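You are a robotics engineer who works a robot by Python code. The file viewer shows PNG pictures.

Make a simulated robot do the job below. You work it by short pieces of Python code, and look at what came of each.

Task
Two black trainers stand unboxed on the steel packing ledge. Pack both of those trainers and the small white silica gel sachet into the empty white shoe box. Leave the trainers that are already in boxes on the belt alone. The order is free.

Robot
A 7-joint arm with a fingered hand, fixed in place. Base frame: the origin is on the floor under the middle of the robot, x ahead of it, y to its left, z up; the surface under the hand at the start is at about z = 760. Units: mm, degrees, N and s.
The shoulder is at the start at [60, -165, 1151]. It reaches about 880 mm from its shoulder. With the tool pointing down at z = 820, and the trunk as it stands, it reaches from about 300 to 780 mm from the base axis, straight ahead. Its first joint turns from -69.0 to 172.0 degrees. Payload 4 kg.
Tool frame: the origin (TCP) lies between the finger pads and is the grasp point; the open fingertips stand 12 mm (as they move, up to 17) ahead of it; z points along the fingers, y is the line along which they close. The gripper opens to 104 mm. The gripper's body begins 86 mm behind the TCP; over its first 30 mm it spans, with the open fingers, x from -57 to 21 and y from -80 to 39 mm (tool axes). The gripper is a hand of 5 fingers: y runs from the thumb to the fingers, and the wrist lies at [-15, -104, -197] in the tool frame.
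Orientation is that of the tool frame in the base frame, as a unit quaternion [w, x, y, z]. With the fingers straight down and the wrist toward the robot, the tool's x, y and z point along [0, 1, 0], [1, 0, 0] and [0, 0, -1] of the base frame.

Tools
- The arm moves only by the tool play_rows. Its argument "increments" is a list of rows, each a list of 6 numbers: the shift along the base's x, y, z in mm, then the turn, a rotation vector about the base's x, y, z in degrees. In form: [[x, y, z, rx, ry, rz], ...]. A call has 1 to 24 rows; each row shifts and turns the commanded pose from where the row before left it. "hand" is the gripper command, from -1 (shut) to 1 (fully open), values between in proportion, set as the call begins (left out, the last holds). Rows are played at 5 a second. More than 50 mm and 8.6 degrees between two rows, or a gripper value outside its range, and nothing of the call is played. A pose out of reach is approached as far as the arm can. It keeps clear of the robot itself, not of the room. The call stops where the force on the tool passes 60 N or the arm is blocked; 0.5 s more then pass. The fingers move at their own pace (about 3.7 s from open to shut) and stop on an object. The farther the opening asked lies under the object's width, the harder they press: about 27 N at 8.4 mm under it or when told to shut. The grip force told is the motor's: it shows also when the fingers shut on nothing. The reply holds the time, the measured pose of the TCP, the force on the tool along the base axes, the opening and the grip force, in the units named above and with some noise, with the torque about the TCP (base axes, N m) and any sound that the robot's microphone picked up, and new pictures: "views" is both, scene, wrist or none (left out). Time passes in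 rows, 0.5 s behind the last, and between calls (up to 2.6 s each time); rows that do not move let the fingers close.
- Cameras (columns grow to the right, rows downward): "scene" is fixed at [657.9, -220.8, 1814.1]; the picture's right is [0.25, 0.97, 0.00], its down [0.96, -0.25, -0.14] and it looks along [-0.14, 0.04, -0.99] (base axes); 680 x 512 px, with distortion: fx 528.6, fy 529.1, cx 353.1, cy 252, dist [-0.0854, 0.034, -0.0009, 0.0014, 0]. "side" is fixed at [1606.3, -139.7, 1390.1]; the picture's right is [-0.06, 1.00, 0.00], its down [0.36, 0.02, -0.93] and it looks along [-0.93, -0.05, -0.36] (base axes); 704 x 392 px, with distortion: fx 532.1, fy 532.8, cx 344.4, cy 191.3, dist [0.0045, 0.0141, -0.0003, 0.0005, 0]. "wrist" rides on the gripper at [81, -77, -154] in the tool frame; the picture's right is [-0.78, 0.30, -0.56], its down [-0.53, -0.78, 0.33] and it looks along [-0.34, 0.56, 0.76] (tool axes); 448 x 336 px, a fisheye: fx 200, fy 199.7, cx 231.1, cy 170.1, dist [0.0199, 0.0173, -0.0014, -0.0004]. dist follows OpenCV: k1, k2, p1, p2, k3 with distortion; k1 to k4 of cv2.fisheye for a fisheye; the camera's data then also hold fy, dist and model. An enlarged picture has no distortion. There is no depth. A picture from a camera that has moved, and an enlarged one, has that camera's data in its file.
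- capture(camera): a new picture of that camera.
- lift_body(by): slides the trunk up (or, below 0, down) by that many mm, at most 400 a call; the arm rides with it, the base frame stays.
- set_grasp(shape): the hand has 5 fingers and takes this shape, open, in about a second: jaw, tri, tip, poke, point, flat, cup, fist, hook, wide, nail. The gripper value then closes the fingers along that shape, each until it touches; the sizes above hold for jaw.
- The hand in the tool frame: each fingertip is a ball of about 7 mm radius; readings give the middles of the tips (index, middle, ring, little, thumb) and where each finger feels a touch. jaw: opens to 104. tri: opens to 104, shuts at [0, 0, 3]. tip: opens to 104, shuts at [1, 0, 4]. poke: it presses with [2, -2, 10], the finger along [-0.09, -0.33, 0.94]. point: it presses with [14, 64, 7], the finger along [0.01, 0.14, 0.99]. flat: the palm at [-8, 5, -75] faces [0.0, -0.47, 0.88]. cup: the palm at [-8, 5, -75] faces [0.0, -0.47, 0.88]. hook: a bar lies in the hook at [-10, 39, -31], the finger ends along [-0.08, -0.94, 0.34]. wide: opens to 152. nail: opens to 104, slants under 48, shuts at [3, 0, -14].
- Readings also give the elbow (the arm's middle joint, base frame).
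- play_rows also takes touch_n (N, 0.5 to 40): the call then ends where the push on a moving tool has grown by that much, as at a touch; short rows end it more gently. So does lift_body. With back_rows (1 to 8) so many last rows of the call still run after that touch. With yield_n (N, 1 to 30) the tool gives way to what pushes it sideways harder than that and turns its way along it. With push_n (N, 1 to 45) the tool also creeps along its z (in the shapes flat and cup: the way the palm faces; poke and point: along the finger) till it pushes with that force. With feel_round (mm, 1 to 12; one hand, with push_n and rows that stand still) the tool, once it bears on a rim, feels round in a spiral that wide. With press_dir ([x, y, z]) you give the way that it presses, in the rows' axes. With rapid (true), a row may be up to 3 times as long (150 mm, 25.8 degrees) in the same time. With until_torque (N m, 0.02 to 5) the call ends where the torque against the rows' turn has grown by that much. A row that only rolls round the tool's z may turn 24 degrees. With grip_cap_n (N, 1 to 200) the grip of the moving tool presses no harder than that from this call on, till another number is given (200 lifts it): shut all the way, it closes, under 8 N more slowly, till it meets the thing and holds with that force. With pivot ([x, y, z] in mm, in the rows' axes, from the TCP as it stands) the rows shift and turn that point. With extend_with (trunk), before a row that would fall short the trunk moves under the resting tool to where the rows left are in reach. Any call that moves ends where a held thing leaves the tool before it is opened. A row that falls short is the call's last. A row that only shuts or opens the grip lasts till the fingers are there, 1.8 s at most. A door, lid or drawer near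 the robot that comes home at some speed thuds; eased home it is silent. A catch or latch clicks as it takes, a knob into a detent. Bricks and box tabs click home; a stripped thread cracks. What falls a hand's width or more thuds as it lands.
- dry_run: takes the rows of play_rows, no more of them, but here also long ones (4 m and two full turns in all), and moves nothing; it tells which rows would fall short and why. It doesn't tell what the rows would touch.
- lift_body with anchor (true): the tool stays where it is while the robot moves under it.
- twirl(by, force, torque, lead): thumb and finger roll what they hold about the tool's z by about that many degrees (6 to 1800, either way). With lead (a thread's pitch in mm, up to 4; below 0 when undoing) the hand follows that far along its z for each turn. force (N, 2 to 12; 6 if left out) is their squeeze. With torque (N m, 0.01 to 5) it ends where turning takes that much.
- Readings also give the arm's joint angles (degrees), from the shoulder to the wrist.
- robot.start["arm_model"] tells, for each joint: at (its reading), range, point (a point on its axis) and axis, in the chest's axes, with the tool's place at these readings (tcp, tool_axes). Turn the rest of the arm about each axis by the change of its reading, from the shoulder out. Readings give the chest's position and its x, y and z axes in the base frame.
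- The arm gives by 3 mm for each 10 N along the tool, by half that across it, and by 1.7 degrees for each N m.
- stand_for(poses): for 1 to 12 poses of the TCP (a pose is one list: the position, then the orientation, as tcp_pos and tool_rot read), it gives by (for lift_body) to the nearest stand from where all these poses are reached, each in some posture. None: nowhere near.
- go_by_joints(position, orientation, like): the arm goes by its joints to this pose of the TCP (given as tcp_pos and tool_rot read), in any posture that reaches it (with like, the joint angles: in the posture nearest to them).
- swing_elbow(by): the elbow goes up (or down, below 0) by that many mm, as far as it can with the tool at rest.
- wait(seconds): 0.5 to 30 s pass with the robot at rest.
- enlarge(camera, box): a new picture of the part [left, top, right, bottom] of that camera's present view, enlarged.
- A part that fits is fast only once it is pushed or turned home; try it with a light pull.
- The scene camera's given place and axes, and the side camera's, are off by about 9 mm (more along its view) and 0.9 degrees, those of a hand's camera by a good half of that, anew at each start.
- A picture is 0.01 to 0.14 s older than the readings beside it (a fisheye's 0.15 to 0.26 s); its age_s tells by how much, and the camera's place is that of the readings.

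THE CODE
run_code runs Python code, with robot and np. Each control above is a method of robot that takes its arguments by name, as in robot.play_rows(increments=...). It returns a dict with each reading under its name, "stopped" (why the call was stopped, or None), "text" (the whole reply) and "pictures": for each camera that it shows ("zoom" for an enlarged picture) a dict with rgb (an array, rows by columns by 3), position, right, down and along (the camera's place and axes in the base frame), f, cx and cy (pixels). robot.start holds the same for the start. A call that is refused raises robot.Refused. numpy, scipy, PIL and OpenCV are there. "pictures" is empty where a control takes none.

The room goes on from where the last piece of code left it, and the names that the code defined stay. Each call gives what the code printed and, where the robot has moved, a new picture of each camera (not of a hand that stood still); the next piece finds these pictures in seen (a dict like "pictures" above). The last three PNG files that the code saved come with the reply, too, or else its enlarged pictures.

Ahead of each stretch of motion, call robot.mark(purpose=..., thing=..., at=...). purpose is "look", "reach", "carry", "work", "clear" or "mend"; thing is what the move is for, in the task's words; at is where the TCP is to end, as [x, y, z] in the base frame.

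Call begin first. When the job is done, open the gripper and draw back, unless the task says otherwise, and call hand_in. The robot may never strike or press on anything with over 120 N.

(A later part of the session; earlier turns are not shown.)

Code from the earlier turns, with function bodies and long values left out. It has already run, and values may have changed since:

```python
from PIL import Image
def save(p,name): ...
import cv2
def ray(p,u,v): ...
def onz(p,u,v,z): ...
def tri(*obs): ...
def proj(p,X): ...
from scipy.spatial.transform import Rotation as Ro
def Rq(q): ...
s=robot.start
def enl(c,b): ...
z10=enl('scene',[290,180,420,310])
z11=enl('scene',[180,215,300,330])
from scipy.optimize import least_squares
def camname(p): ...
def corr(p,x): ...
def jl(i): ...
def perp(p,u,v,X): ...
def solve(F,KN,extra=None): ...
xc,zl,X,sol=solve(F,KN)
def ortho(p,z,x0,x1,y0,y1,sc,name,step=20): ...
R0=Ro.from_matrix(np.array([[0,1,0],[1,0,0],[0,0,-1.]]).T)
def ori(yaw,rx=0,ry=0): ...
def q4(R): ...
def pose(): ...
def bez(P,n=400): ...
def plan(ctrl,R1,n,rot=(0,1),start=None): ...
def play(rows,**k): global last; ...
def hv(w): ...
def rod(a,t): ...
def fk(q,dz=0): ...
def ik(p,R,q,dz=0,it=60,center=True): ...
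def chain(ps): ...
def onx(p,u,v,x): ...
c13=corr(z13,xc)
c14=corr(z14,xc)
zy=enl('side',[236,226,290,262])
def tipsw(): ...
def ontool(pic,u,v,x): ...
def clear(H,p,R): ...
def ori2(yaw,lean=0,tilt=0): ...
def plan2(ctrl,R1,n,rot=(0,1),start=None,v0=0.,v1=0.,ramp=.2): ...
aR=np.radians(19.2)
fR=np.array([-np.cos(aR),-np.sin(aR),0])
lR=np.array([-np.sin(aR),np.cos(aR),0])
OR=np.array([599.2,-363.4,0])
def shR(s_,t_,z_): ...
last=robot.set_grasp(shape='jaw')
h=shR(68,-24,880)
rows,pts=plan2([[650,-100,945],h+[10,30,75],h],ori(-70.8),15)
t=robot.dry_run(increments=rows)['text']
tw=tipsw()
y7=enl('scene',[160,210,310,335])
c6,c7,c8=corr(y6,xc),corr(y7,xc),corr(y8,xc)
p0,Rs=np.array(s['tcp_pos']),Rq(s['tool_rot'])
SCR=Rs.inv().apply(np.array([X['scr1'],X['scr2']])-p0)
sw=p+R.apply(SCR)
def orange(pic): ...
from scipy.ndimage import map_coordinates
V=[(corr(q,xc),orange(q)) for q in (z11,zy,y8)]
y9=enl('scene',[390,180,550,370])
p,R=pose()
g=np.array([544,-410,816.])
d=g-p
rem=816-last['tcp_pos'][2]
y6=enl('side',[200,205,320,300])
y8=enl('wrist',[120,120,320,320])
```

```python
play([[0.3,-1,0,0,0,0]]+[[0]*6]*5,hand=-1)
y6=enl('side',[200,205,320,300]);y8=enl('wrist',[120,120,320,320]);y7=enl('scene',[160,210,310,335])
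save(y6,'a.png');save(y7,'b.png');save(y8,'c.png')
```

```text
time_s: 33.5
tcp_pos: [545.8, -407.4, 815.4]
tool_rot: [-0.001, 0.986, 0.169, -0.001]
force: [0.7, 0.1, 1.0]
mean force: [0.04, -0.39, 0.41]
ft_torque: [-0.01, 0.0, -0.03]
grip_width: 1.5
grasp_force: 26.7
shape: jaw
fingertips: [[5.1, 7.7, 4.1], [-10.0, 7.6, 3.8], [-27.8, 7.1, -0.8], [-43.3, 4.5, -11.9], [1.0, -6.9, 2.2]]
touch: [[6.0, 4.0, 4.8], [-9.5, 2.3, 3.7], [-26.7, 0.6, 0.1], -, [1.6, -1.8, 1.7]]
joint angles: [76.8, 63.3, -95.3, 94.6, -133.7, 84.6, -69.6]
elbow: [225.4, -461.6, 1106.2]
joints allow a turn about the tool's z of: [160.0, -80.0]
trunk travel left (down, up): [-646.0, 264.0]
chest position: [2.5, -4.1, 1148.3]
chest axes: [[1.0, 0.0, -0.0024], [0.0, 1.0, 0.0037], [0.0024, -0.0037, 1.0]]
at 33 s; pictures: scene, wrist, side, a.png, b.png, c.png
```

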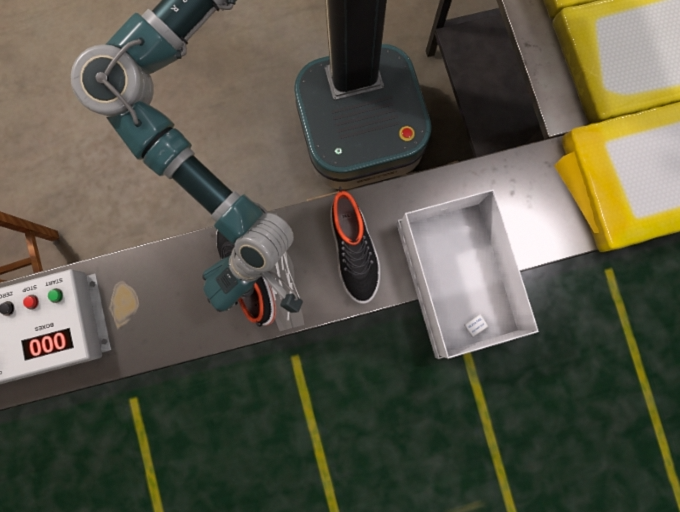

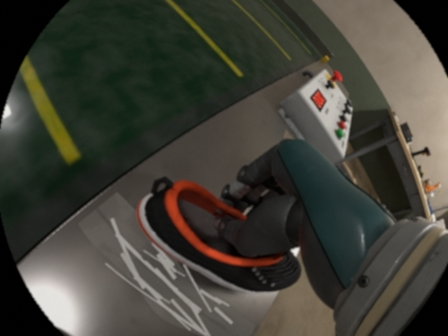

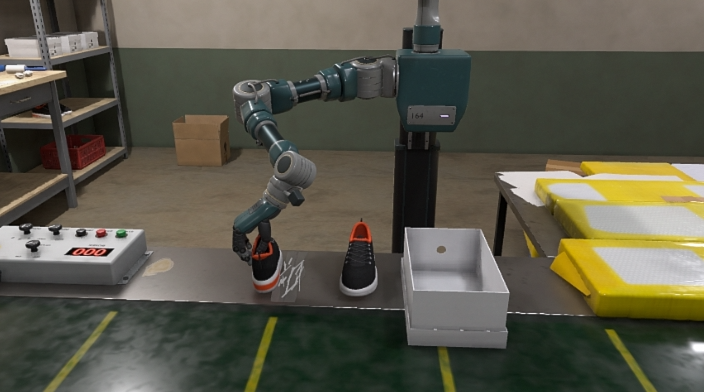

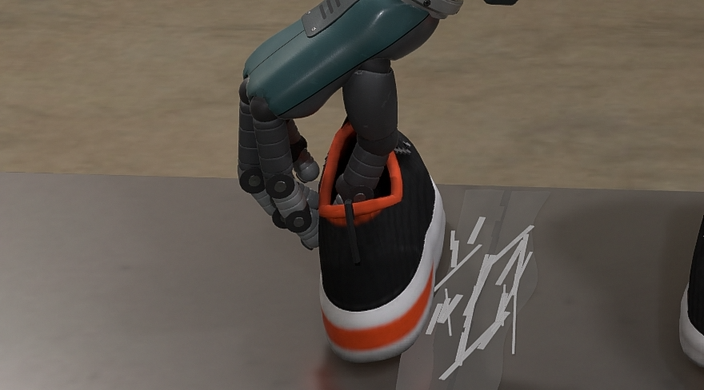

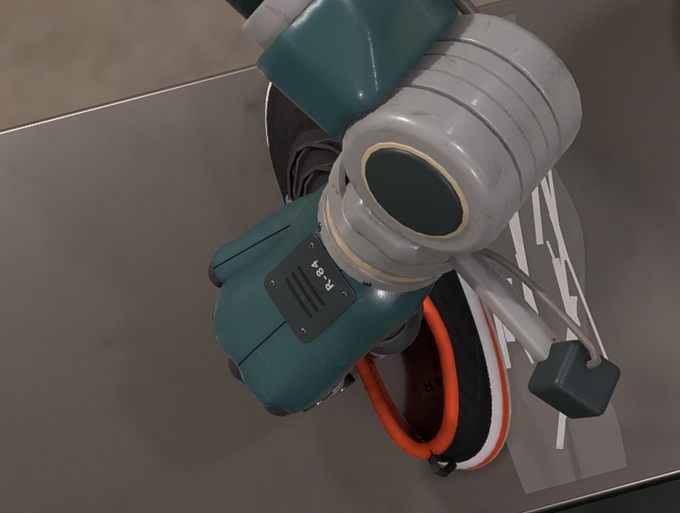

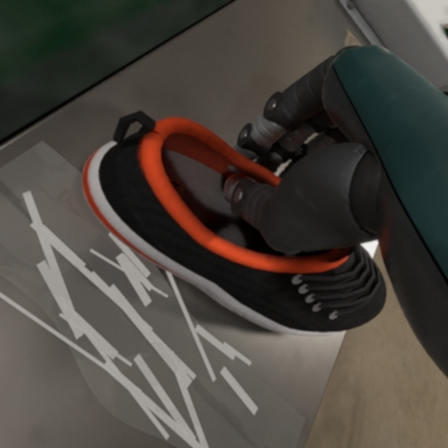

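```python
robot.mark(purpose='carry',thing='right black trainer',at=[638,33,821])
play([[0,0,z,0,0,0] for z in (5,10,14,11)])
y6=enl('side',[200,190,320,285]);y8=enl('wrist',[120,120,320,320]);y7=enl('scene',[160,210,310,335])
save(y6,'a.png');save(y7,'b.png');save(y8,'c.png')
```

```text
time_s: 34.7
tcp_pos: [548.0, -408.0, 855.9]
tool_rot: [-0.004, 0.986, 0.169, -0.003]
force: [1.1, 1.2, -0.8]
ft_torque: [-0.06, -0.05, 0.01]
grip_width: 0.2
grasp_force: 27.1
shape: jaw
fingertips: [[6.1, 7.6, 3.7], [-11.2, 5.9, 4.7], [-28.1, 4.1, -0.9], [-42.3, 3.7, -11.8], [1.0, -6.9, 2.2]]
touch: [[6.3, 2.8, 3.3], [-11.3, 1.5, 3.7], [-26.9, -1.8, -0.3], -, [0.6, -1.6, 0.4]]
joint angles: [80.3, 64.6, -93.2, 96.6, -131.3, 88.8, -72.9]
elbow: [220.5, -465.6, 1121.9]
joints allow a turn about the tool's z of: [270.0, -80.0]
trunk travel left (down, up): [-646.0, 264.0]
chest position: [2.5, -4.1, 1148.3]
chest axes: [[1.0, 0.0, -0.0024], [0.0, 1.0, 0.0037], [0.0024, -0.0037, 1.0]]
at 35 s; pictures: scene, wrist, side, a.png, b.png, c.png
```

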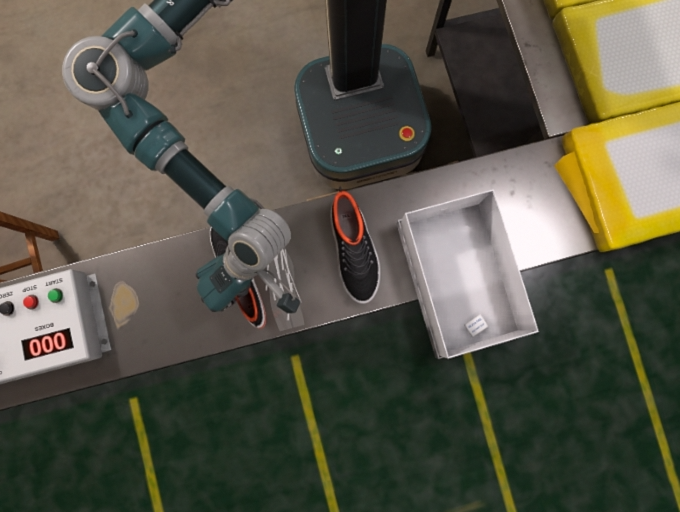

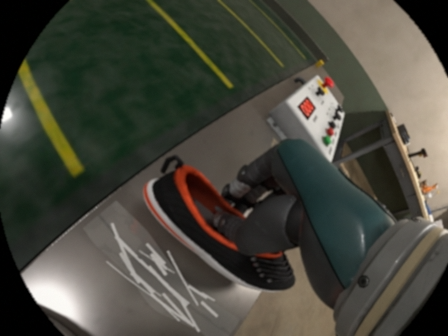

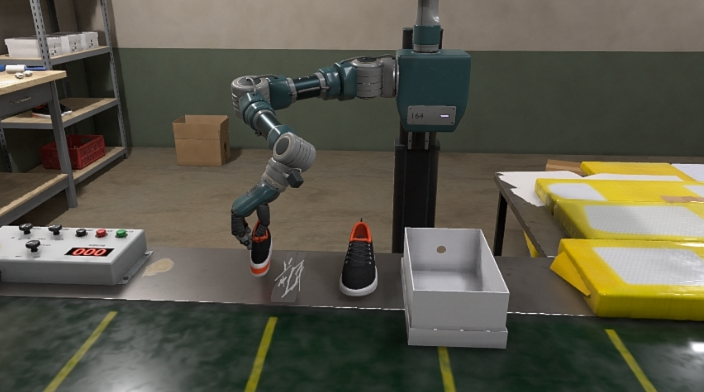

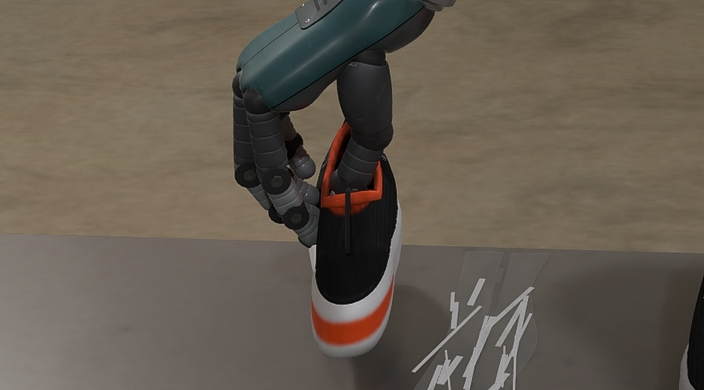

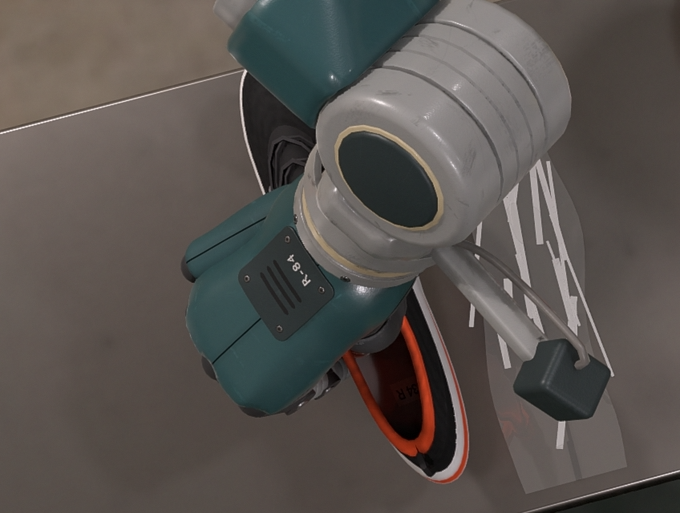

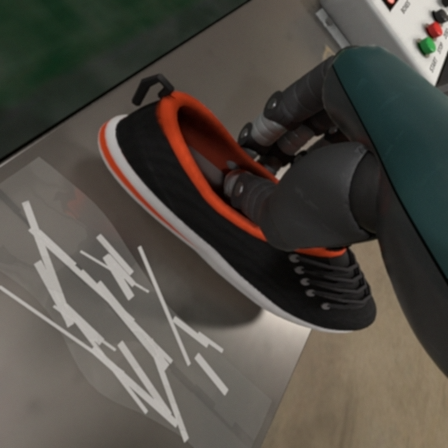

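```python
MR=np.stack([fR,lR,[0,0,1]],1)   # shoe (s,t,h) -> base, at rest
def toR(P): return (np.array(P)-OR-[0,0,759])@MR
o,d=ray(c14,415,225);tb=o+d*(-(o-OR)@lR)/(d@lR);print('tab bottom',toR(tb),toR(onx(c14,415,225,597)))
c10=corr(z10,xc)
def toL(P): return np.array(P)-[392,-170.3,759]
EYl=np.array([toL(tri((c10,*a),(c13,*b))[0]) for a,b in [((375,226),(390,138)),((383,246),(393,156)),((391,268),(395,175)),((399,290),(397,194)),((406,323),(395,216))]])
EYm=np.array([toL(tri((c10,*a),(c13,*b))[0]) for a,b in [((293,247),(312,136)),((293,270),(306,154)),((294,293),(301,172)),((296,317),(295,191)),((303,351),(293,213))]])
print(EYl,EYm)
OUT=np.array([(0,0),(3,11),(10,21),(20,27),(30,30),(60,33),(90,34),(120,38),(145,39.5),(170,36),(190,28),(210,12),(220,-1),(223,-11),(219,-22),(210,-31),(190,-40),(170,-43.5),(150,-43.5),(120,-39),(90,-34.5),(60,-34),(30,-31),(20,-28),(10,-21),(3,-11)],float)
OUT3=np.c_[OUT,np.interp(OUT[:,0],[0,90,160,223],[30,26,20,24])]
COL=np.array([(10,0,88),(20,12,89),(30,17,85.5),(40,19.3,80.5),(50,20.8,75.5),(60,22,71.5),(70,22,71),(80,21.3,73.5),(90,18.5,79.5),(100,14,88)],float)
COL=np.r_[COL[::-1],COL[1:]*[1,-1,1]]
def place(v,M,base,Pm,sq=True):
    p,R=pose();Y=p+v[:3]+Ro.from_rotvec(np.radians(v[3:6])).apply((np.atleast_2d(Pm)-base)@M.T)
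    if sq:
        n=R.apply([0,1,0]);Y=Y+(v[6]-1)*((Y-p)@n)[:,None]*n
    return Y
def fit(obs,M,base,k0=.7):
    def res(v):
        r=[]
        for c,u,w,Pm,sg in obs: r+=list(perp(c,u,w,place(v,M,base,Pm)[0])/sg)
        return np.r_[r,v[:3]/6,v[3:6]/30,(v[6]-k0)/.1]
    so=least_squares(res,np.r_[np.zeros(6),k0]);print('fit',so.x,so.cost);return so.x
def draw(c,v,M,base,name):
    im=c['rgb'].copy()
    for Pm,col,cl in ((OUT3,(0,255,0),True),(COL,(0,255,255),False)):
        cv2.polylines(im,[proj(c,place(v,M,base,Pm)).round().astype(np.int32)],cl,col,1)
    for u,w in proj(c,place(v,M,base,np.r_[EYl,[TT,TB]])): cv2.circle(im,(int(u),int(w)),2,(255,0,255),-1)
    Image.fromarray(im).save(name)
TT=np.array([4.5,0,99]);TB=np.array([2,0,toR(onx(c14,415,225,597))[2]])
c6,c7,c8=corr(y6,xc),corr(y7,xc),corr(y8,xc)
obs=[(c6,349,189,TT,1),(c6,348,255,TB,1),(c7,428,462,TT,2),(c8,156,77,TT,2.5),(c8,135,103,TB,2.5)]+[(c8,*uv,e,2) for uv,e in zip([(294,258),(299,271),(304,282),(310,293),(325,306)],EYl)]
bR=np.array([70,-25,56.])
v=fit(obs,MR,bR)
draw(c6,v,MR,bR,'a.png');draw(c7,v,MR,bR,'b.png');draw(c8,v,MR,bR,'c.png')
```

```text
tab bottom [ 9.23 -0.   62.33] [ 2.6  -0.78 65.98]
[[103.9  19.9  76.7]
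 [113.4  21.6  71. ]
 [124.   22.9  65.3]
 [134.7  24.1  59.9]
 [150.7  23.4  55.7]] [[103.6 -21.1  76.6]
 [113.5 -23.8  71. ]
 [123.7 -26.   65.6]
 [134.5 -28.2  60.1]
 [151.  -28.8  56.1]]
fit [ -2.43  -1.81   5.72  -3.75  -1.97 -11.66   0.77] 7.651861863822565
at 35 s; pictures: a.png, b.png, c.png
```

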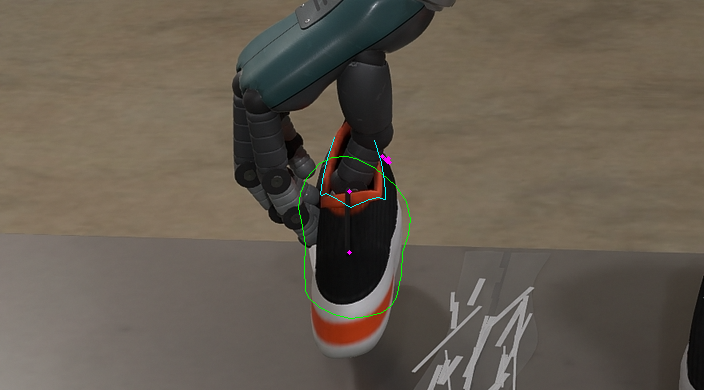

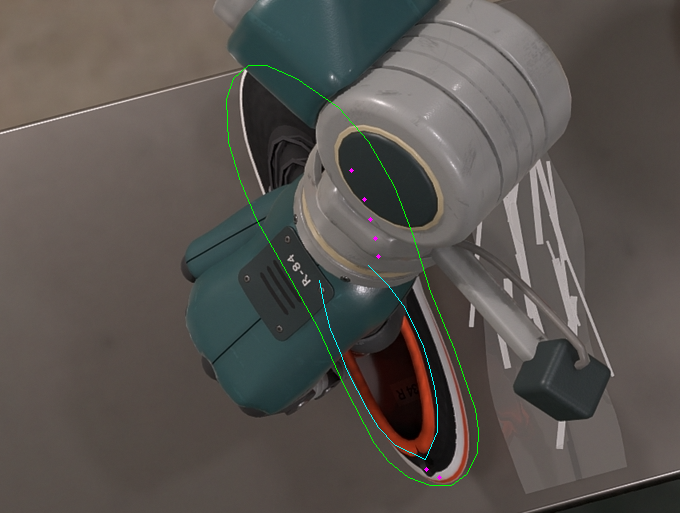

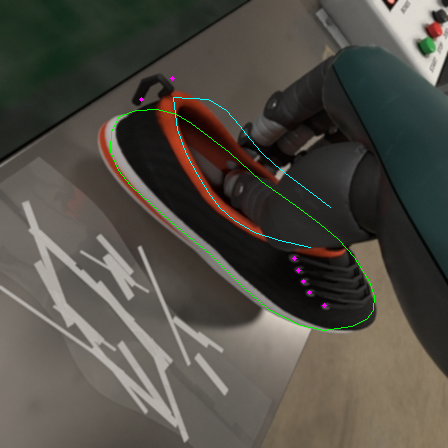

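```python
def place(v,M,base,Pm,sq=True):
    p,R=pose();Q=(np.atleast_2d(Pm)-base)*[1,v[6] if sq else 1,1]
    return p+v[:3]+Ro.from_rotvec(np.radians(v[3:6])).apply(Q@M.T)
def fit(obs,M,base,k0=.66,ks=.015):
    def res(v):
        r=[]
        for c,u,w,Pm,sg in obs:
            Y=place(v,M,base,Pm);E=np.array([perp(c,u,w,y) for y in Y]) if len(Y)==1 else None
            if E is None:
                o,d=ray(c,u,w);E=(Y-o)-np.outer((Y-o)@d,d);r.append(np.linalg.norm(E,axis=1).min()/sg)
            else: r+=list(E[0]/sg)
        return np.r_[r,v[:3]/6,v[3:6]/30,(v[6]-k0)/ks]
    so=least_squares(res,np.r_[np.zeros(6),k0]);print('fit',so.x,so.cost);return so.x
from scipy.interpolate import splprep,splev
tck,_=splprep(np.r_[OUT3,OUT3[:1]].T,s=0,per=1);OD=np.array(splev(np.linspace(0,1,1200),tck)).T
obs2=obs+[(c7,*uv,OD,1) for uv in [(243,75),(240,120),(262,188),(440,484),(465,420),(420,285)]]
v=fit(obs2,MR,bR)
draw(c6,v,MR,bR,'a.png');draw(c7,v,MR,bR,'b.png');draw(c8,v,MR,bR,'c.png')
c9=corr(y9,xc)
print('box',[onz(c9,*uv,873.5)[:2] for uv in [(165,92),(401,27),(523,408),(277,477)]])
print('sachet',[onz(c9,*uv,770)[:2] for uv in [(322,389),(365,360),(388,393),(345,422)]])
from scipy.optimize import minimize
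O2=OD[::6,:2]
def lay(w):
    a,b=np.radians(w[2]),np.radians(w[5])
    A=w[:2]+O2@np.array([[-np.cos(a),-np.sin(a)],[-np.sin(a),np.cos(a)]]);B=w[3:5]+O2@np.array([[np.cos(b),np.sin(b)],[-np.sin(b),np.cos(b)]]);return A,B
def gaps(w):
    A,B=lay(w);return np.array([A[:,0].min()-481,102.3-A[:,1].max(),747.5-B[:,0].max(),B[:,1].min()+65.5,np.linalg.norm(A[:,None]-B[None],axis=2).min()])
so=minimize(lambda u:-u[6],[707,60,0,521,-19,0,2],constraints={'type':'ineq','fun':lambda u:gaps(u[:6])-u[6]},method='SLSQP');print(so.x,gaps(so.x[:6]),gaps(np.array([708,59,0,520,-18,0.])))
```

```text
fit [-2.84  1.81  3.04 -3.64 -2.78 -9.99  0.66] 10.868731582894071
box [array([479.76, -67.27]), array([477.78, 103.48]), array([748.52, 104.43]), array([749.2 , -66.87])]
sachet [array([706.49,   0.18]), array([694.35,  37.21]), array([721.98,  46.54]), array([733.99,   9.6 ])]
[ 4.40e+23 -2.02e+24 -7.91e+23 -7.85e+23  6.77e+23 -8.28e+23  2.02e+22] [4.40e+23 2.02e+24 7.85e+23 6.77e+23 2.96e+24] [4.01 3.76 4.51 3.61 1.94]
at 35 s; pictures: a.png, b.png, c.png
```

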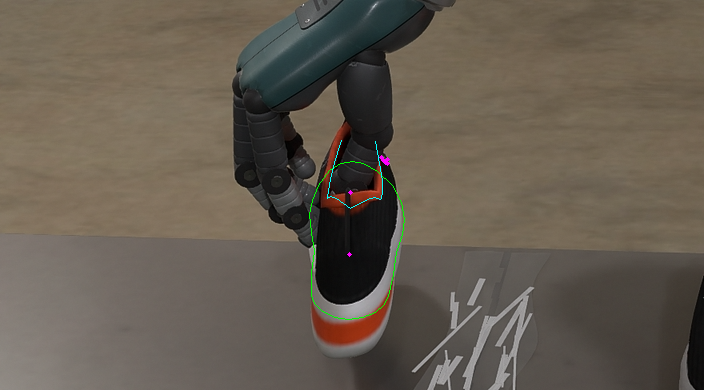

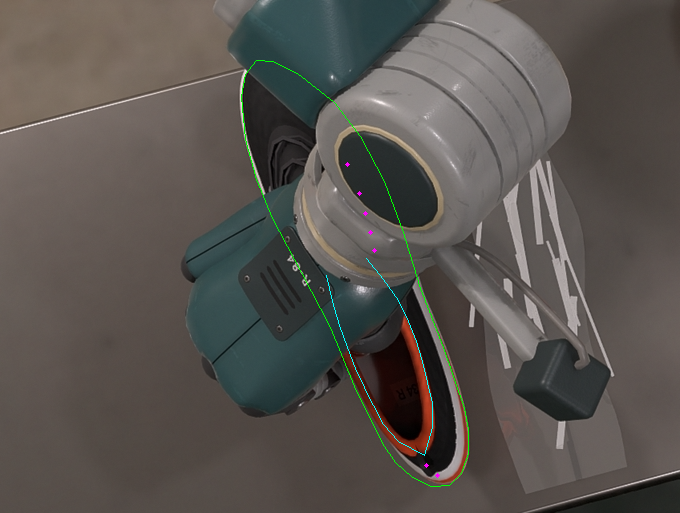

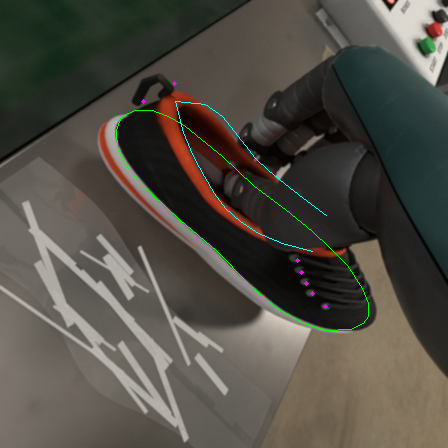

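```python
def hand_for(v,M,base,Mgoal,Ogoal):
    p,R=pose();Mn=Ro.from_rotvec(np.radians(v[3:6])).as_matrix()@M
    D=Ro.from_matrix(Mgoal@Mn.T);On=place(v,M,base,[0,0,0])[0]
    return np.array(Ogoal)+D.apply(p-On),D*R
MRg=np.diag([-1.,1,1])
pg,Rg=hand_for(v,MR,bR,MRg,[708,60,765]);ph,_=hand_for(v,MR,bR,MRg,[714,48,893]);print(pg,ph,np.degrees((Rg*R0.inv()).as_euler('zxy')))
rows,pts=plan2([[548,-408,985],[570,-300,975],[625,-60,970],ph+[-3,-20,25],ph],Rg,20,rot=(.1,.9))
print(pts)
t=robot.dry_run(increments=rows+[list(pg-ph)+[0,0,0]])['text'];print(t);assert t.startswith('every')
robot.mark(purpose='carry',thing='right black trainer',at=pg.round(1).tolist())
play(rows)
y6=enl('side',[380,165,550,305]);y8=enl('wrist',[100,90,340,330]);y7=enl('scene',[390,180,560,370])
save(y6,'a.png');save(y7,'b.png');save(y8,'c.png')
```

```text
[640.41  41.6  817.72] [646.41  29.6  945.72] [-79.66   4.66   2.15]
len 513.0 max step 32.1 0.8
[[ 548.   -408.    855.9 ]
 [ 548.01 -407.96  859.91]
 [ 548.15 -407.25  871.91]
 [ 548.91 -403.63  891.57]
 [ 551.43 -391.65  916.65]
 [ 556.41 -368.41  937.88]
 [ 562.61 -339.91  951.03]
 [ 569.27 -309.6   959.03]
 [ 576.14 -278.69  964.  ]
 [ 583.12 -247.54  967.06]
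 [ 590.16 -216.32  968.85]
 [ 597.27 -185.06  969.72]
 [ 604.41 -153.81  969.9 ]
 [ 611.6  -122.56  969.48]
 [ 618.83  -91.34  968.5 ]
 [ 626.09  -60.15  966.85]
 [ 633.36  -29.04  964.19]
 [ 639.65   -2.    960.16]
 [ 643.89   16.78  954.72]
 [ 645.95   26.87  948.61]
 [ 646.41   29.6   945.72]]
every row is in reach
fingertips at the last pose, as now bent (base frame): [[645.0, 35.0, 813.0], [628.0, 33.0, 813.0], [611.0, 32.0, 819.0], [598.0, 29.0, 830.0], [638.0, 48.0, 816.0]]
time_s: 40.0
tcp_pos: [642.3, 29.0, 945.7]
tool_rot: [-0.039, 0.995, 0.089, -0.014]
force: [-0.7, -0.5, -1.6]
ft_torque: [-0.02, -0.05, 0.0]
grip_width: 0.1
grasp_force: 26.8
shape: jaw
fingertips: [[6.1, 7.6, 3.7], [-11.2, 5.9, 4.7], [-27.1, 2.7, -1.0], [-42.3, 3.7, -11.8], [1.0, -6.9, 2.2]]
touch: [[5.9, 3.3, 4.0], [-11.0, 0.5, 4.5], [-26.1, -2.3, -0.5], -, [0.3, -2.6, 1.0]]
joint angles: [95.5, -4.1, -102.2, 48.0, -101.8, 106.0, -51.9]
elbow: [396.4, -121.6, 1181.7]
joints allow a turn about the tool's z of: [20.0, -120.0]
trunk travel left (down, up): [-646.0, 264.0]
chest position: [3.8, -0.9, 1150.7]
chest axes: [[1.0, 0.0, -0.0037], [0.0, 1.0, 0.0007], [0.0037, -0.0007, 1.0]]
at 40 s; pictures: scene, wrist, side, a.png, b.png, c.png
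```

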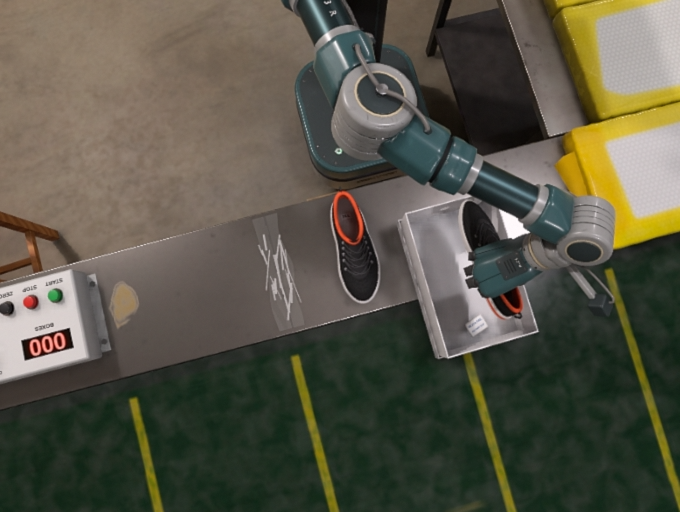

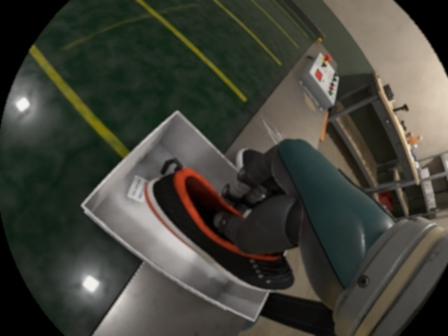

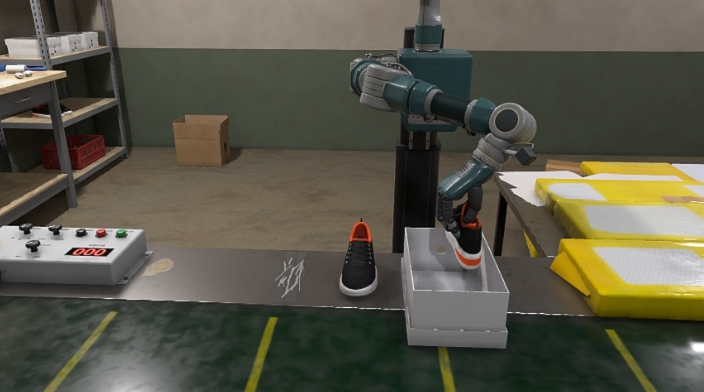

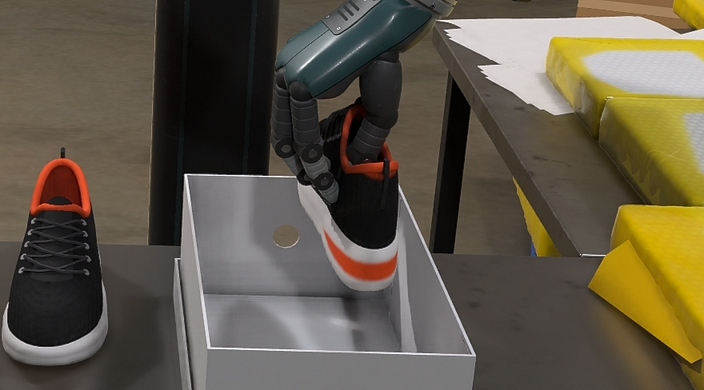

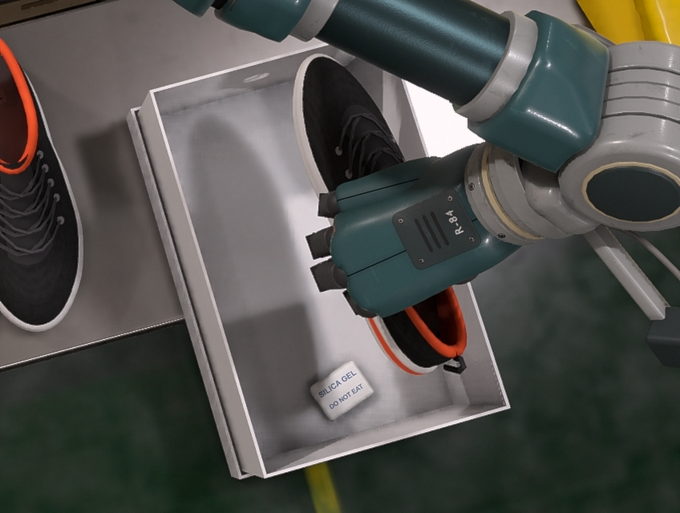

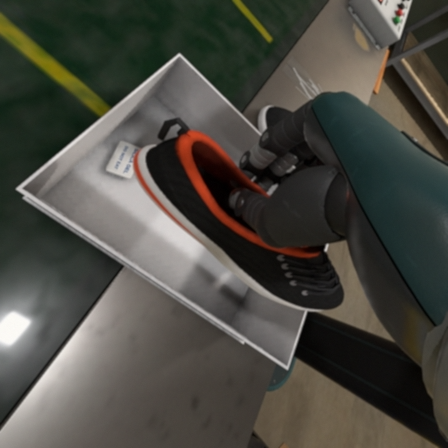

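```python
c6,c7,c8=corr(y6,xc),corr(y7,xc),corr(y8,xc)
BC={'fy+':[748.5,104.7,873.5],'fy-':[749.3,-66.7,873.5],'ny+':[478,103.3,873.5],'ny-':[479.6,-67.6,873.5]}
def fixwrist(c,obs):
    def mk(u):
        q=dict(c);Rr=Ro.from_rotvec(np.radians(u[3:]));q['position']=c['position']+u[:3]
        for k in ('right','down','along'): q[k]=Rr.apply(c[k])
        return q
    so=least_squares(lambda u:np.r_[np.concatenate([perp(mk(u),a,b,np.array(P))/.8 for a,b,P in obs]),u[:3]/5,u[3:]/.5],np.zeros(6));print('wrist',so.x,so.cost);return mk(so.x)
c8=fixwrist(c8,[(16,189,BC['fy+']),(180,54,BC['fy-']),(288,370,BC['ny+'])])
obs=[(c6,387,161,TT,1),(c6,383,209,TB,1),(c7,460,364,TT,1.5),(c7,445,366,TB,1.5),(c8,179,120,TT,2.5),(c8,160,137,TB,2.5),(c7,338,151,EYm[4],1.5),(c7,349,174,EYm[3],1.5)]+[(c8,*uv,e,2) for uv,e in zip([(281,258),(285,266),(288,275),(294,283),(305,292)],EYl)]+[(c7,*uv,OD,1) for uv in [(318,53),(398,140),(430,372)]]
v=fit(obs,MRg,bR)
draw(c6,v,MRg,bR,'a.png');draw(c7,v,MRg,bR,'b.png');draw(c8,v,MRg,bR,'c.png')
Y=place(v,MRg,bR,OD);print(Y.min(0),Y.max(0),place(v,MRg,bR,[[0,0,0],[220,0,0]]))
pg,Rg=hand_for(v,MRg,bR,MRg,[708,60,765]);print(pg,np.degrees((Rg*R0.inv()).as_euler('zxy')))
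```

```text
wrist [-5.41 -3.8  -2.57 -0.34 -0.04 -0.08] 1.5295829465414974
fit [-1.01  0.95 -0.99  4.42 -0.83  1.39  0.66] 6.7674945789304015
[488.55  18.01 906.92] [711.2   73.66 921.63] [[711.61  52.47 891.24]
 [491.7   47.27 887.85]]
[639.    42.5  822.05] [-81.27  -0.05   2.77]
at 40 s; pictures: a.png, b.png, c.png
```

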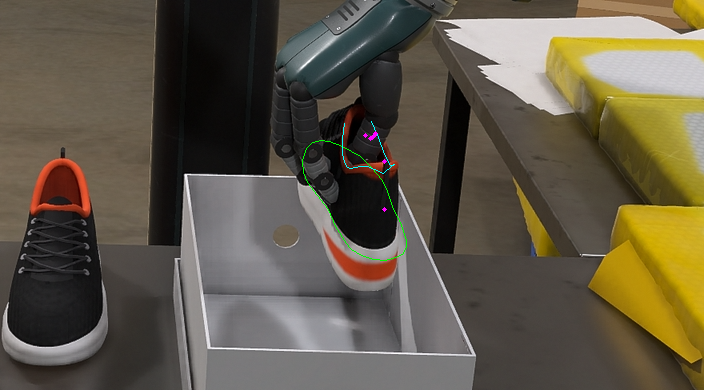

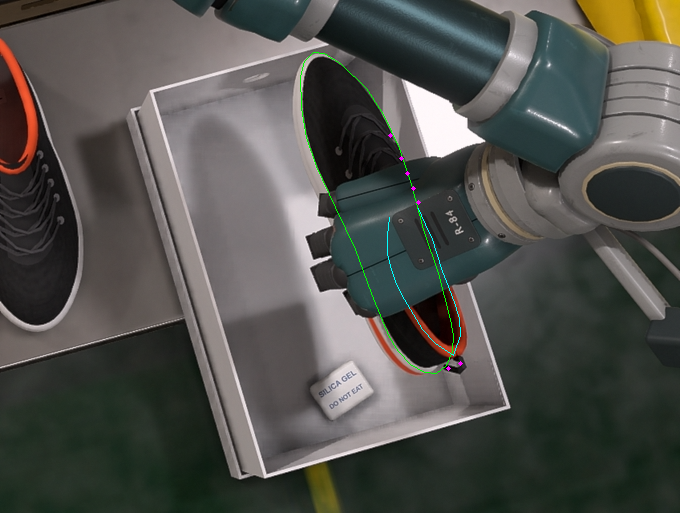

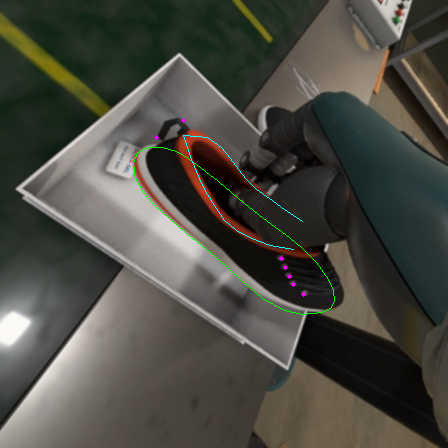

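```python
p,R=pose();Rg=Ro.from_rotvec(np.radians([-2.5,.8,-1.2]))*R
robot.mark(purpose='carry',thing='right black trainer',at=[641,41,821])
rows,pts=plan2([[644,33,900],[643,36,860],[641,41,834]],Rg,8,rot=(0,.5),ramp=.3)
t=robot.dry_run(increments=rows+[[0,0,-20,0,0,0]])['text'];print(t);assert t.startswith('every')
play(rows)
assert np.linalg.norm(np.array(last['force'])-[0,0,-1.5])<3
p,R=pose()
play([[(641-p[0])/2,(41-p[1])/2,-4,0,0,0]]*2+[[0,0,-2.5,0,0,0]]*5,touch_n=3)
y6=enl('side',[380,200,550,340]);y8=enl('wrist',[100,90,340,330]);y7=enl('scene',[390,180,560,370])
save(y6,'a.png');save(y7,'b.png');save(y8,'c.png')
```

```text
len 112.0 max step 19.8 1.0
every row is in reach
fingertips at the last pose, as now bent (base frame): [[649.0, 35.0, 809.0], [632.0, 33.0, 810.0], [616.0, 34.0, 816.0], [602.0, 30.0, 827.0], [642.0, 48.0, 812.0]]
time_s: 42.0
tcp_pos: [642.0, 42.2, 835.3]
tool_rot: [-0.018, 0.997, 0.076, -0.024]
force: [0.6, -0.5, -1.4]
ft_torque: [-0.05, -0.06, 0.01]
grip_width: 0.1
grasp_force: 27.0
shape: jaw
fingertips: [[6.1, 7.6, 3.7], [-11.2, 5.9, 4.7], [-27.1, 2.7, -1.0], [-42.3, 3.7, -11.8], [1.0, -6.9, 2.2]]
touch: [[5.8, 3.3, 3.7], [-10.7, 0.6, 4.6], [-26.3, -2.3, -0.1], -, [-0.2, -3.0, 0.8]]
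joint angles: [81.7, -12.2, -100.2, 33.0, -113.8, 101.6, -54.0]
elbow: [382.4, -70.8, 1101.1]
joints allow a turn about the tool's z of: [0.0, -120.0]
trunk travel left (down, up): [-646.0, 264.0]
chest position: [3.8, -0.4, 1151.0]
chest axes: [[1.0, 0.0, -0.0036], [0.0, 1.0, 0.0002], [0.0036, -0.0002, 1.0]]
time_s: 43.5
tcp_pos: [642.8, 40.3, 822.0]
tool_rot: [-0.018, 0.997, 0.077, -0.024]
force: [0.4, 0.0, -0.2]
ft_torque: [-0.06, -0.1, 0.03]
grip_width: 0.2
grasp_force: 26.8
shape: jaw
fingertips: [[5.6, 5.7, 3.9], [-11.0, 5.5, 2.7], [-26.6, 2.8, -1.8], [-42.3, 3.7, -11.8], [-0.7, -7.7, 1.5]]
touch: [[6.2, 1.4, 4.2], [-11.0, 1.1, 3.8], [-27.3, -2.0, -0.2], -, [-0.1, -3.4, 1.0]]
joint angles: [80.5, -12.4, -100.8, 32.1, -114.1, 100.3, -54.0]
elbow: [381.7, -70.9, 1092.1]
joints allow a turn about the tool's z of: [0.0, -120.0]
trunk travel left (down, up): [-647.0, 263.0]
chest position: [3.5, -0.5, 1151.0]
chest axes: [[1.0, 0.0, -0.0034], [0.0, 1.0, 0.0004], [0.0034, -0.0004, 1.0]]
stopped in row 5: the force on the tool changed by as much as was asked; the commanded pose now lies on the row's line, as far along as the tool got
at 44 s; pictures: scene, wrist, side, a.png, b.png, c.png
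```

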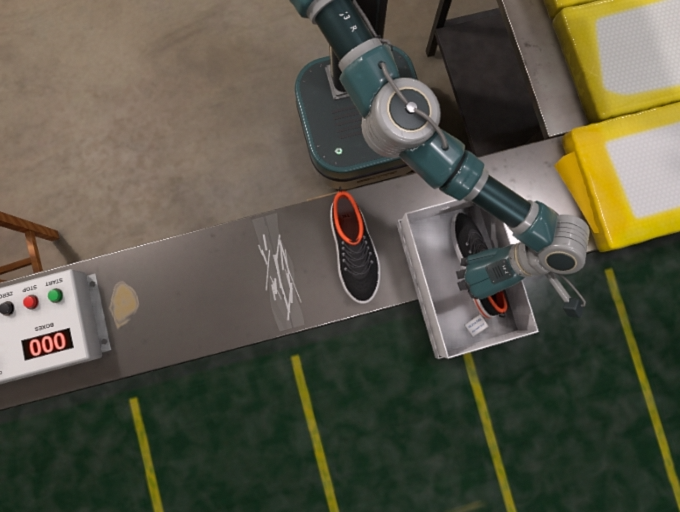

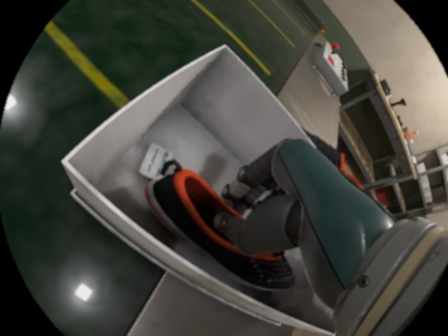

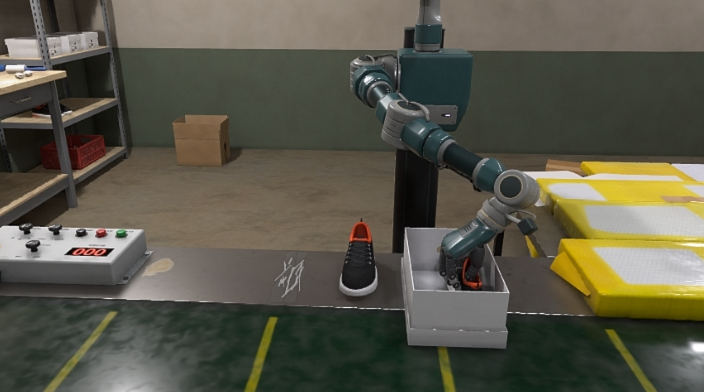

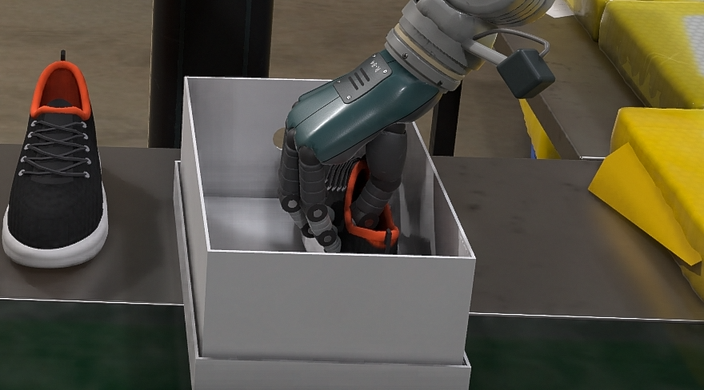

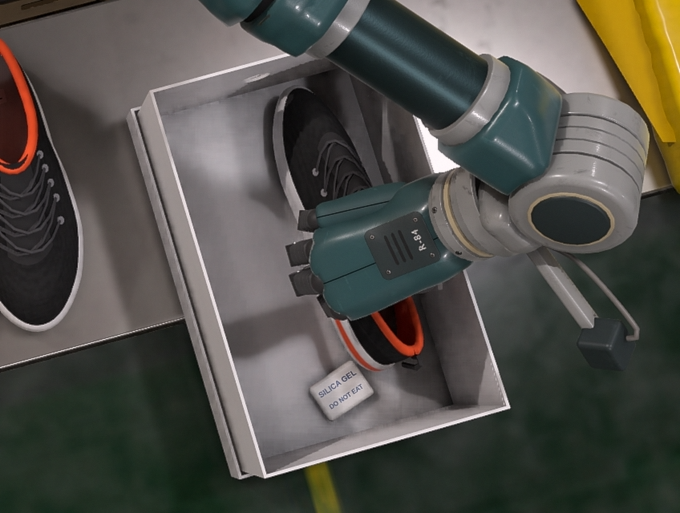

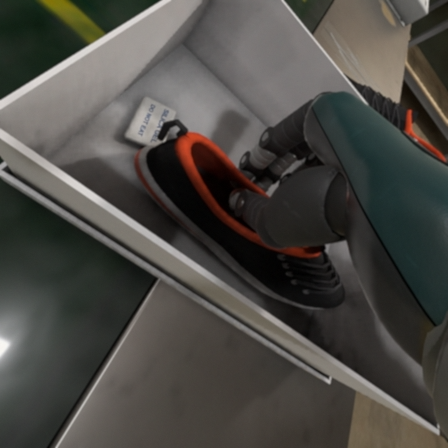

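```python
c6,c7=corr(y6,xc),corr(y7,xc)
print('tab',tri((c6,390,229),(c7,414,362)),'toe',onz(c7,296,87,788),'heel',onz(c7,384,368,795))
robot.mark(purpose='clear',thing='right black trainer',at=[640,35,900])
play([[0,-1,0,0,0,0]]*3+[[0]*6]*2,hand=hv(19))
y6=enl('side',[380,200,550,340]);y8=enl('wrist',[100,90,340,330]);y7=enl('scene',[390,180,560,370])
save(y6,'a.png');save(y7,'b.png');save(y8,'c.png')
```

```text
tab (array([703.8,  56.8, 866.1]), [2.5, 2.5]) toe [488.28  52.5  788.  ] heel [705.49  52.32 795.  ]
time_s: 45.0
tcp_pos: [641.3, 36.5, 821.8]
tool_rot: [-0.02, 0.997, 0.076, -0.024]
force: [0.1, 0.3, -0.1]
mean force: [0.17, -0.49, 0.3]
ft_torque: [-0.01, -0.03, -0.03]
grip_width: 20.4
grasp_force: 0.1
shape: jaw
fingertips: [[5.7, 16.0, 4.0], [-10.8, 16.3, 4.2], [-26.7, 17.7, 0.2], [-42.9, 19.0, -11.6], [0.3, -17.6, 3.6]]
touch: [-, -, -, -, [3.4, -39.2, -28.4]]
joint angles: [80.7, -11.5, -100.7, 33.5, -114.0, 100.5, -53.6]
elbow: [385.1, -77.3, 1094.7]
joints allow a turn about the tool's z of: [0.0, -120.0]
trunk travel left (down, up): [-647.0, 263.0]
chest position: [3.5, -0.6, 1151.0]
chest axes: [[1.0, -0.0001, -0.0034], [0.0001, 1.0, 0.0004], [0.0034, -0.0004, 1.0]]
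at 45 s; pictures: scene, wrist, side, a.png, b.png, c.png
```

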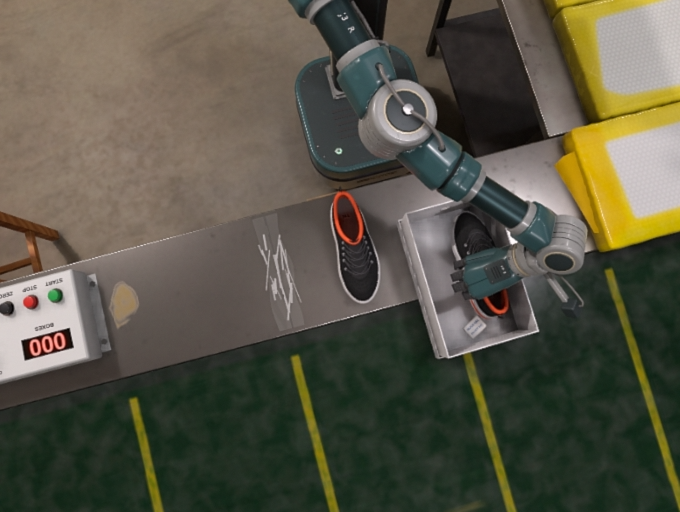

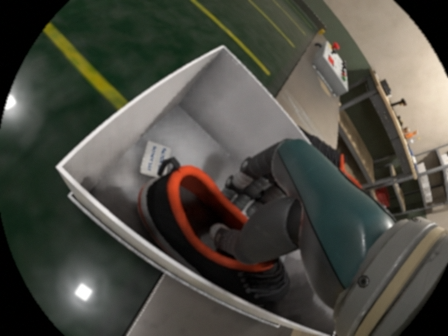

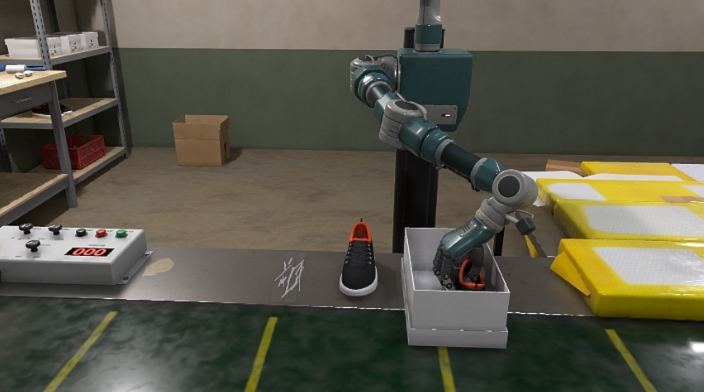

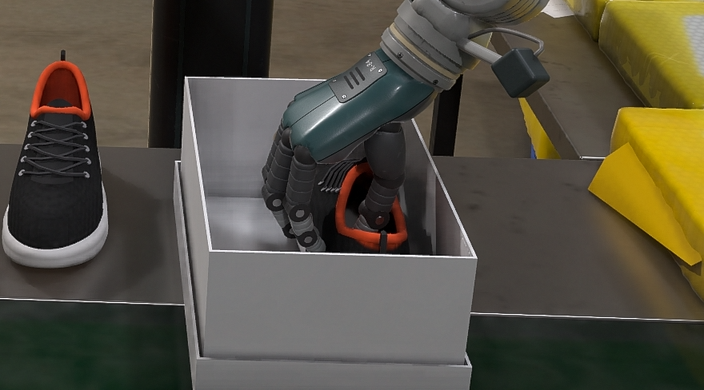

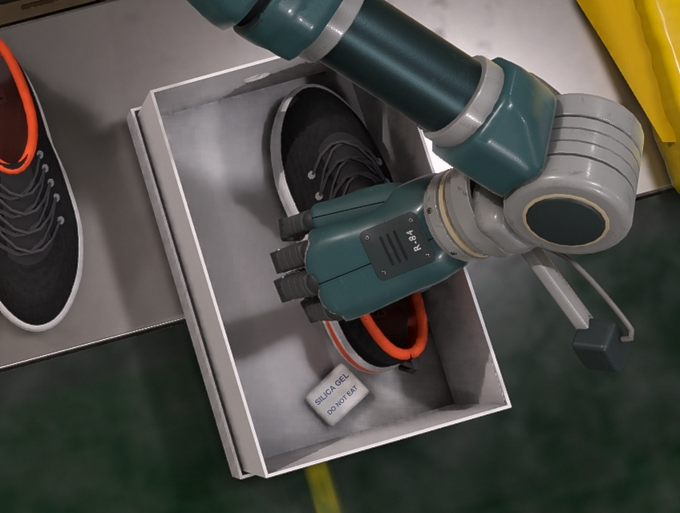

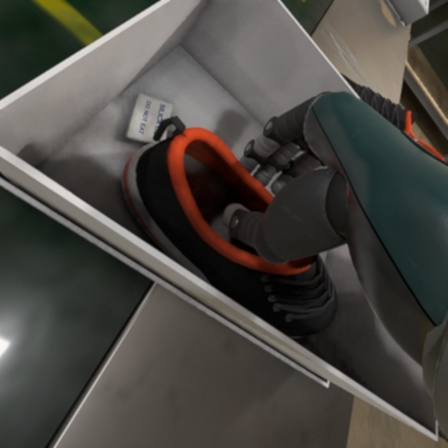

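```python
c6,c7=corr(y6,xc),corr(y7,xc)
obs=[(c6,384,233,TT,1),(c7,411,364,TT,2),(c7,399,366,TB,2),(c7,311,175,EYm[4],1),(c7,319,196,EYm[3],1)]+[(c7,*uv,OD,1) for uv in [(312,84),(345,99),(377,141),(384,371)]]
v=fit(obs,MRg,bR,k0=1,ks=.01)
draw(c7,v,MRg,bR,'b.png')
YR=place(v,MRg,bR,OD);print(YR.min(0),YR.max(0),place(v,MRg,bR,[[0,0,0],[220,0,0]]))
print('box',[onz(c7,*uv,873.5)[:2] for uv in [(151,92),(511,406),(266,477)]])
def best(YR,ywall=-65):
    A=YR[::4,:2];res=[]
    xs=np.arange(490,706,4.);lo=np.array([A[np.abs(A[:,0]-x)<2.5,1].min() for x in xs])
    for x0 in (505,512,520):
        for b in np.arange(-8,5,2.):
            B=lay(np.array([0,0,0,x0,0,b]))[1]
            hi=np.array([B[np.abs(B[:,0]-x)<2.5,1].max() if (np.abs(B[:,0]-x)<2.5).any() else -999 for x in xs])
            ymax=(lo-hi).min();ymin=ywall-B[:,1].min();res.append((x0,b,ymin,ymax,ymax-ymin))
    return np.array(res)
print(best(YR))
```

```text
fit [-2.91 -2.12 -1.22  0.2  -0.11 -3.44  0.99] 6.826889001565193
[486.55  20.93 784.87] [709.83 103.06 794.8 ] [[709.87  55.19 764.8 ]
 [490.26  68.37 764.41]]
box [array([479.83, -67.56]), array([747.92, 106.  ]), array([750.02, -65.23])]
[[505.    -8.     1.93  -4.83  -6.76]
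 [505.    -6.    -3.93  -6.4   -2.47]
 [505.    -4.    -9.75  -8.11   1.63]
 [505.    -2.   -15.47  -9.96   5.51]
 [505.     0.   -21.11 -14.69   6.42]
 [505.     2.   -26.65 -19.76   6.89]
 [505.     4.   -32.07 -24.87   7.2 ]
 [512.    -8.     1.93  -4.91  -6.84]
 [512.    -6.    -3.93  -6.43  -2.5 ]
 [512.    -4.    -9.75  -8.09   1.66]
 [512.    -2.   -15.47  -9.85   5.62]
 [512.     0.   -21.11 -14.79   6.32]
 [512.     2.   -26.65 -19.79   6.86]
 [512.     4.   -32.07 -24.88   7.2 ]
 [520.    -8.     1.93  -4.88  -6.81]
 [520.    -6.    -3.93  -6.34  -2.41]
 [520.    -4.    -9.75  -7.86   1.89]
 [520.    -2.   -15.47  -9.9    5.57]
 [520.     0.   -21.11 -14.78   6.33]
 [520.     2.   -26.65 -19.78   6.87]
 [520.     4.   -32.07 -24.79   7.28]]
at 45 s; pictures: b.png
```

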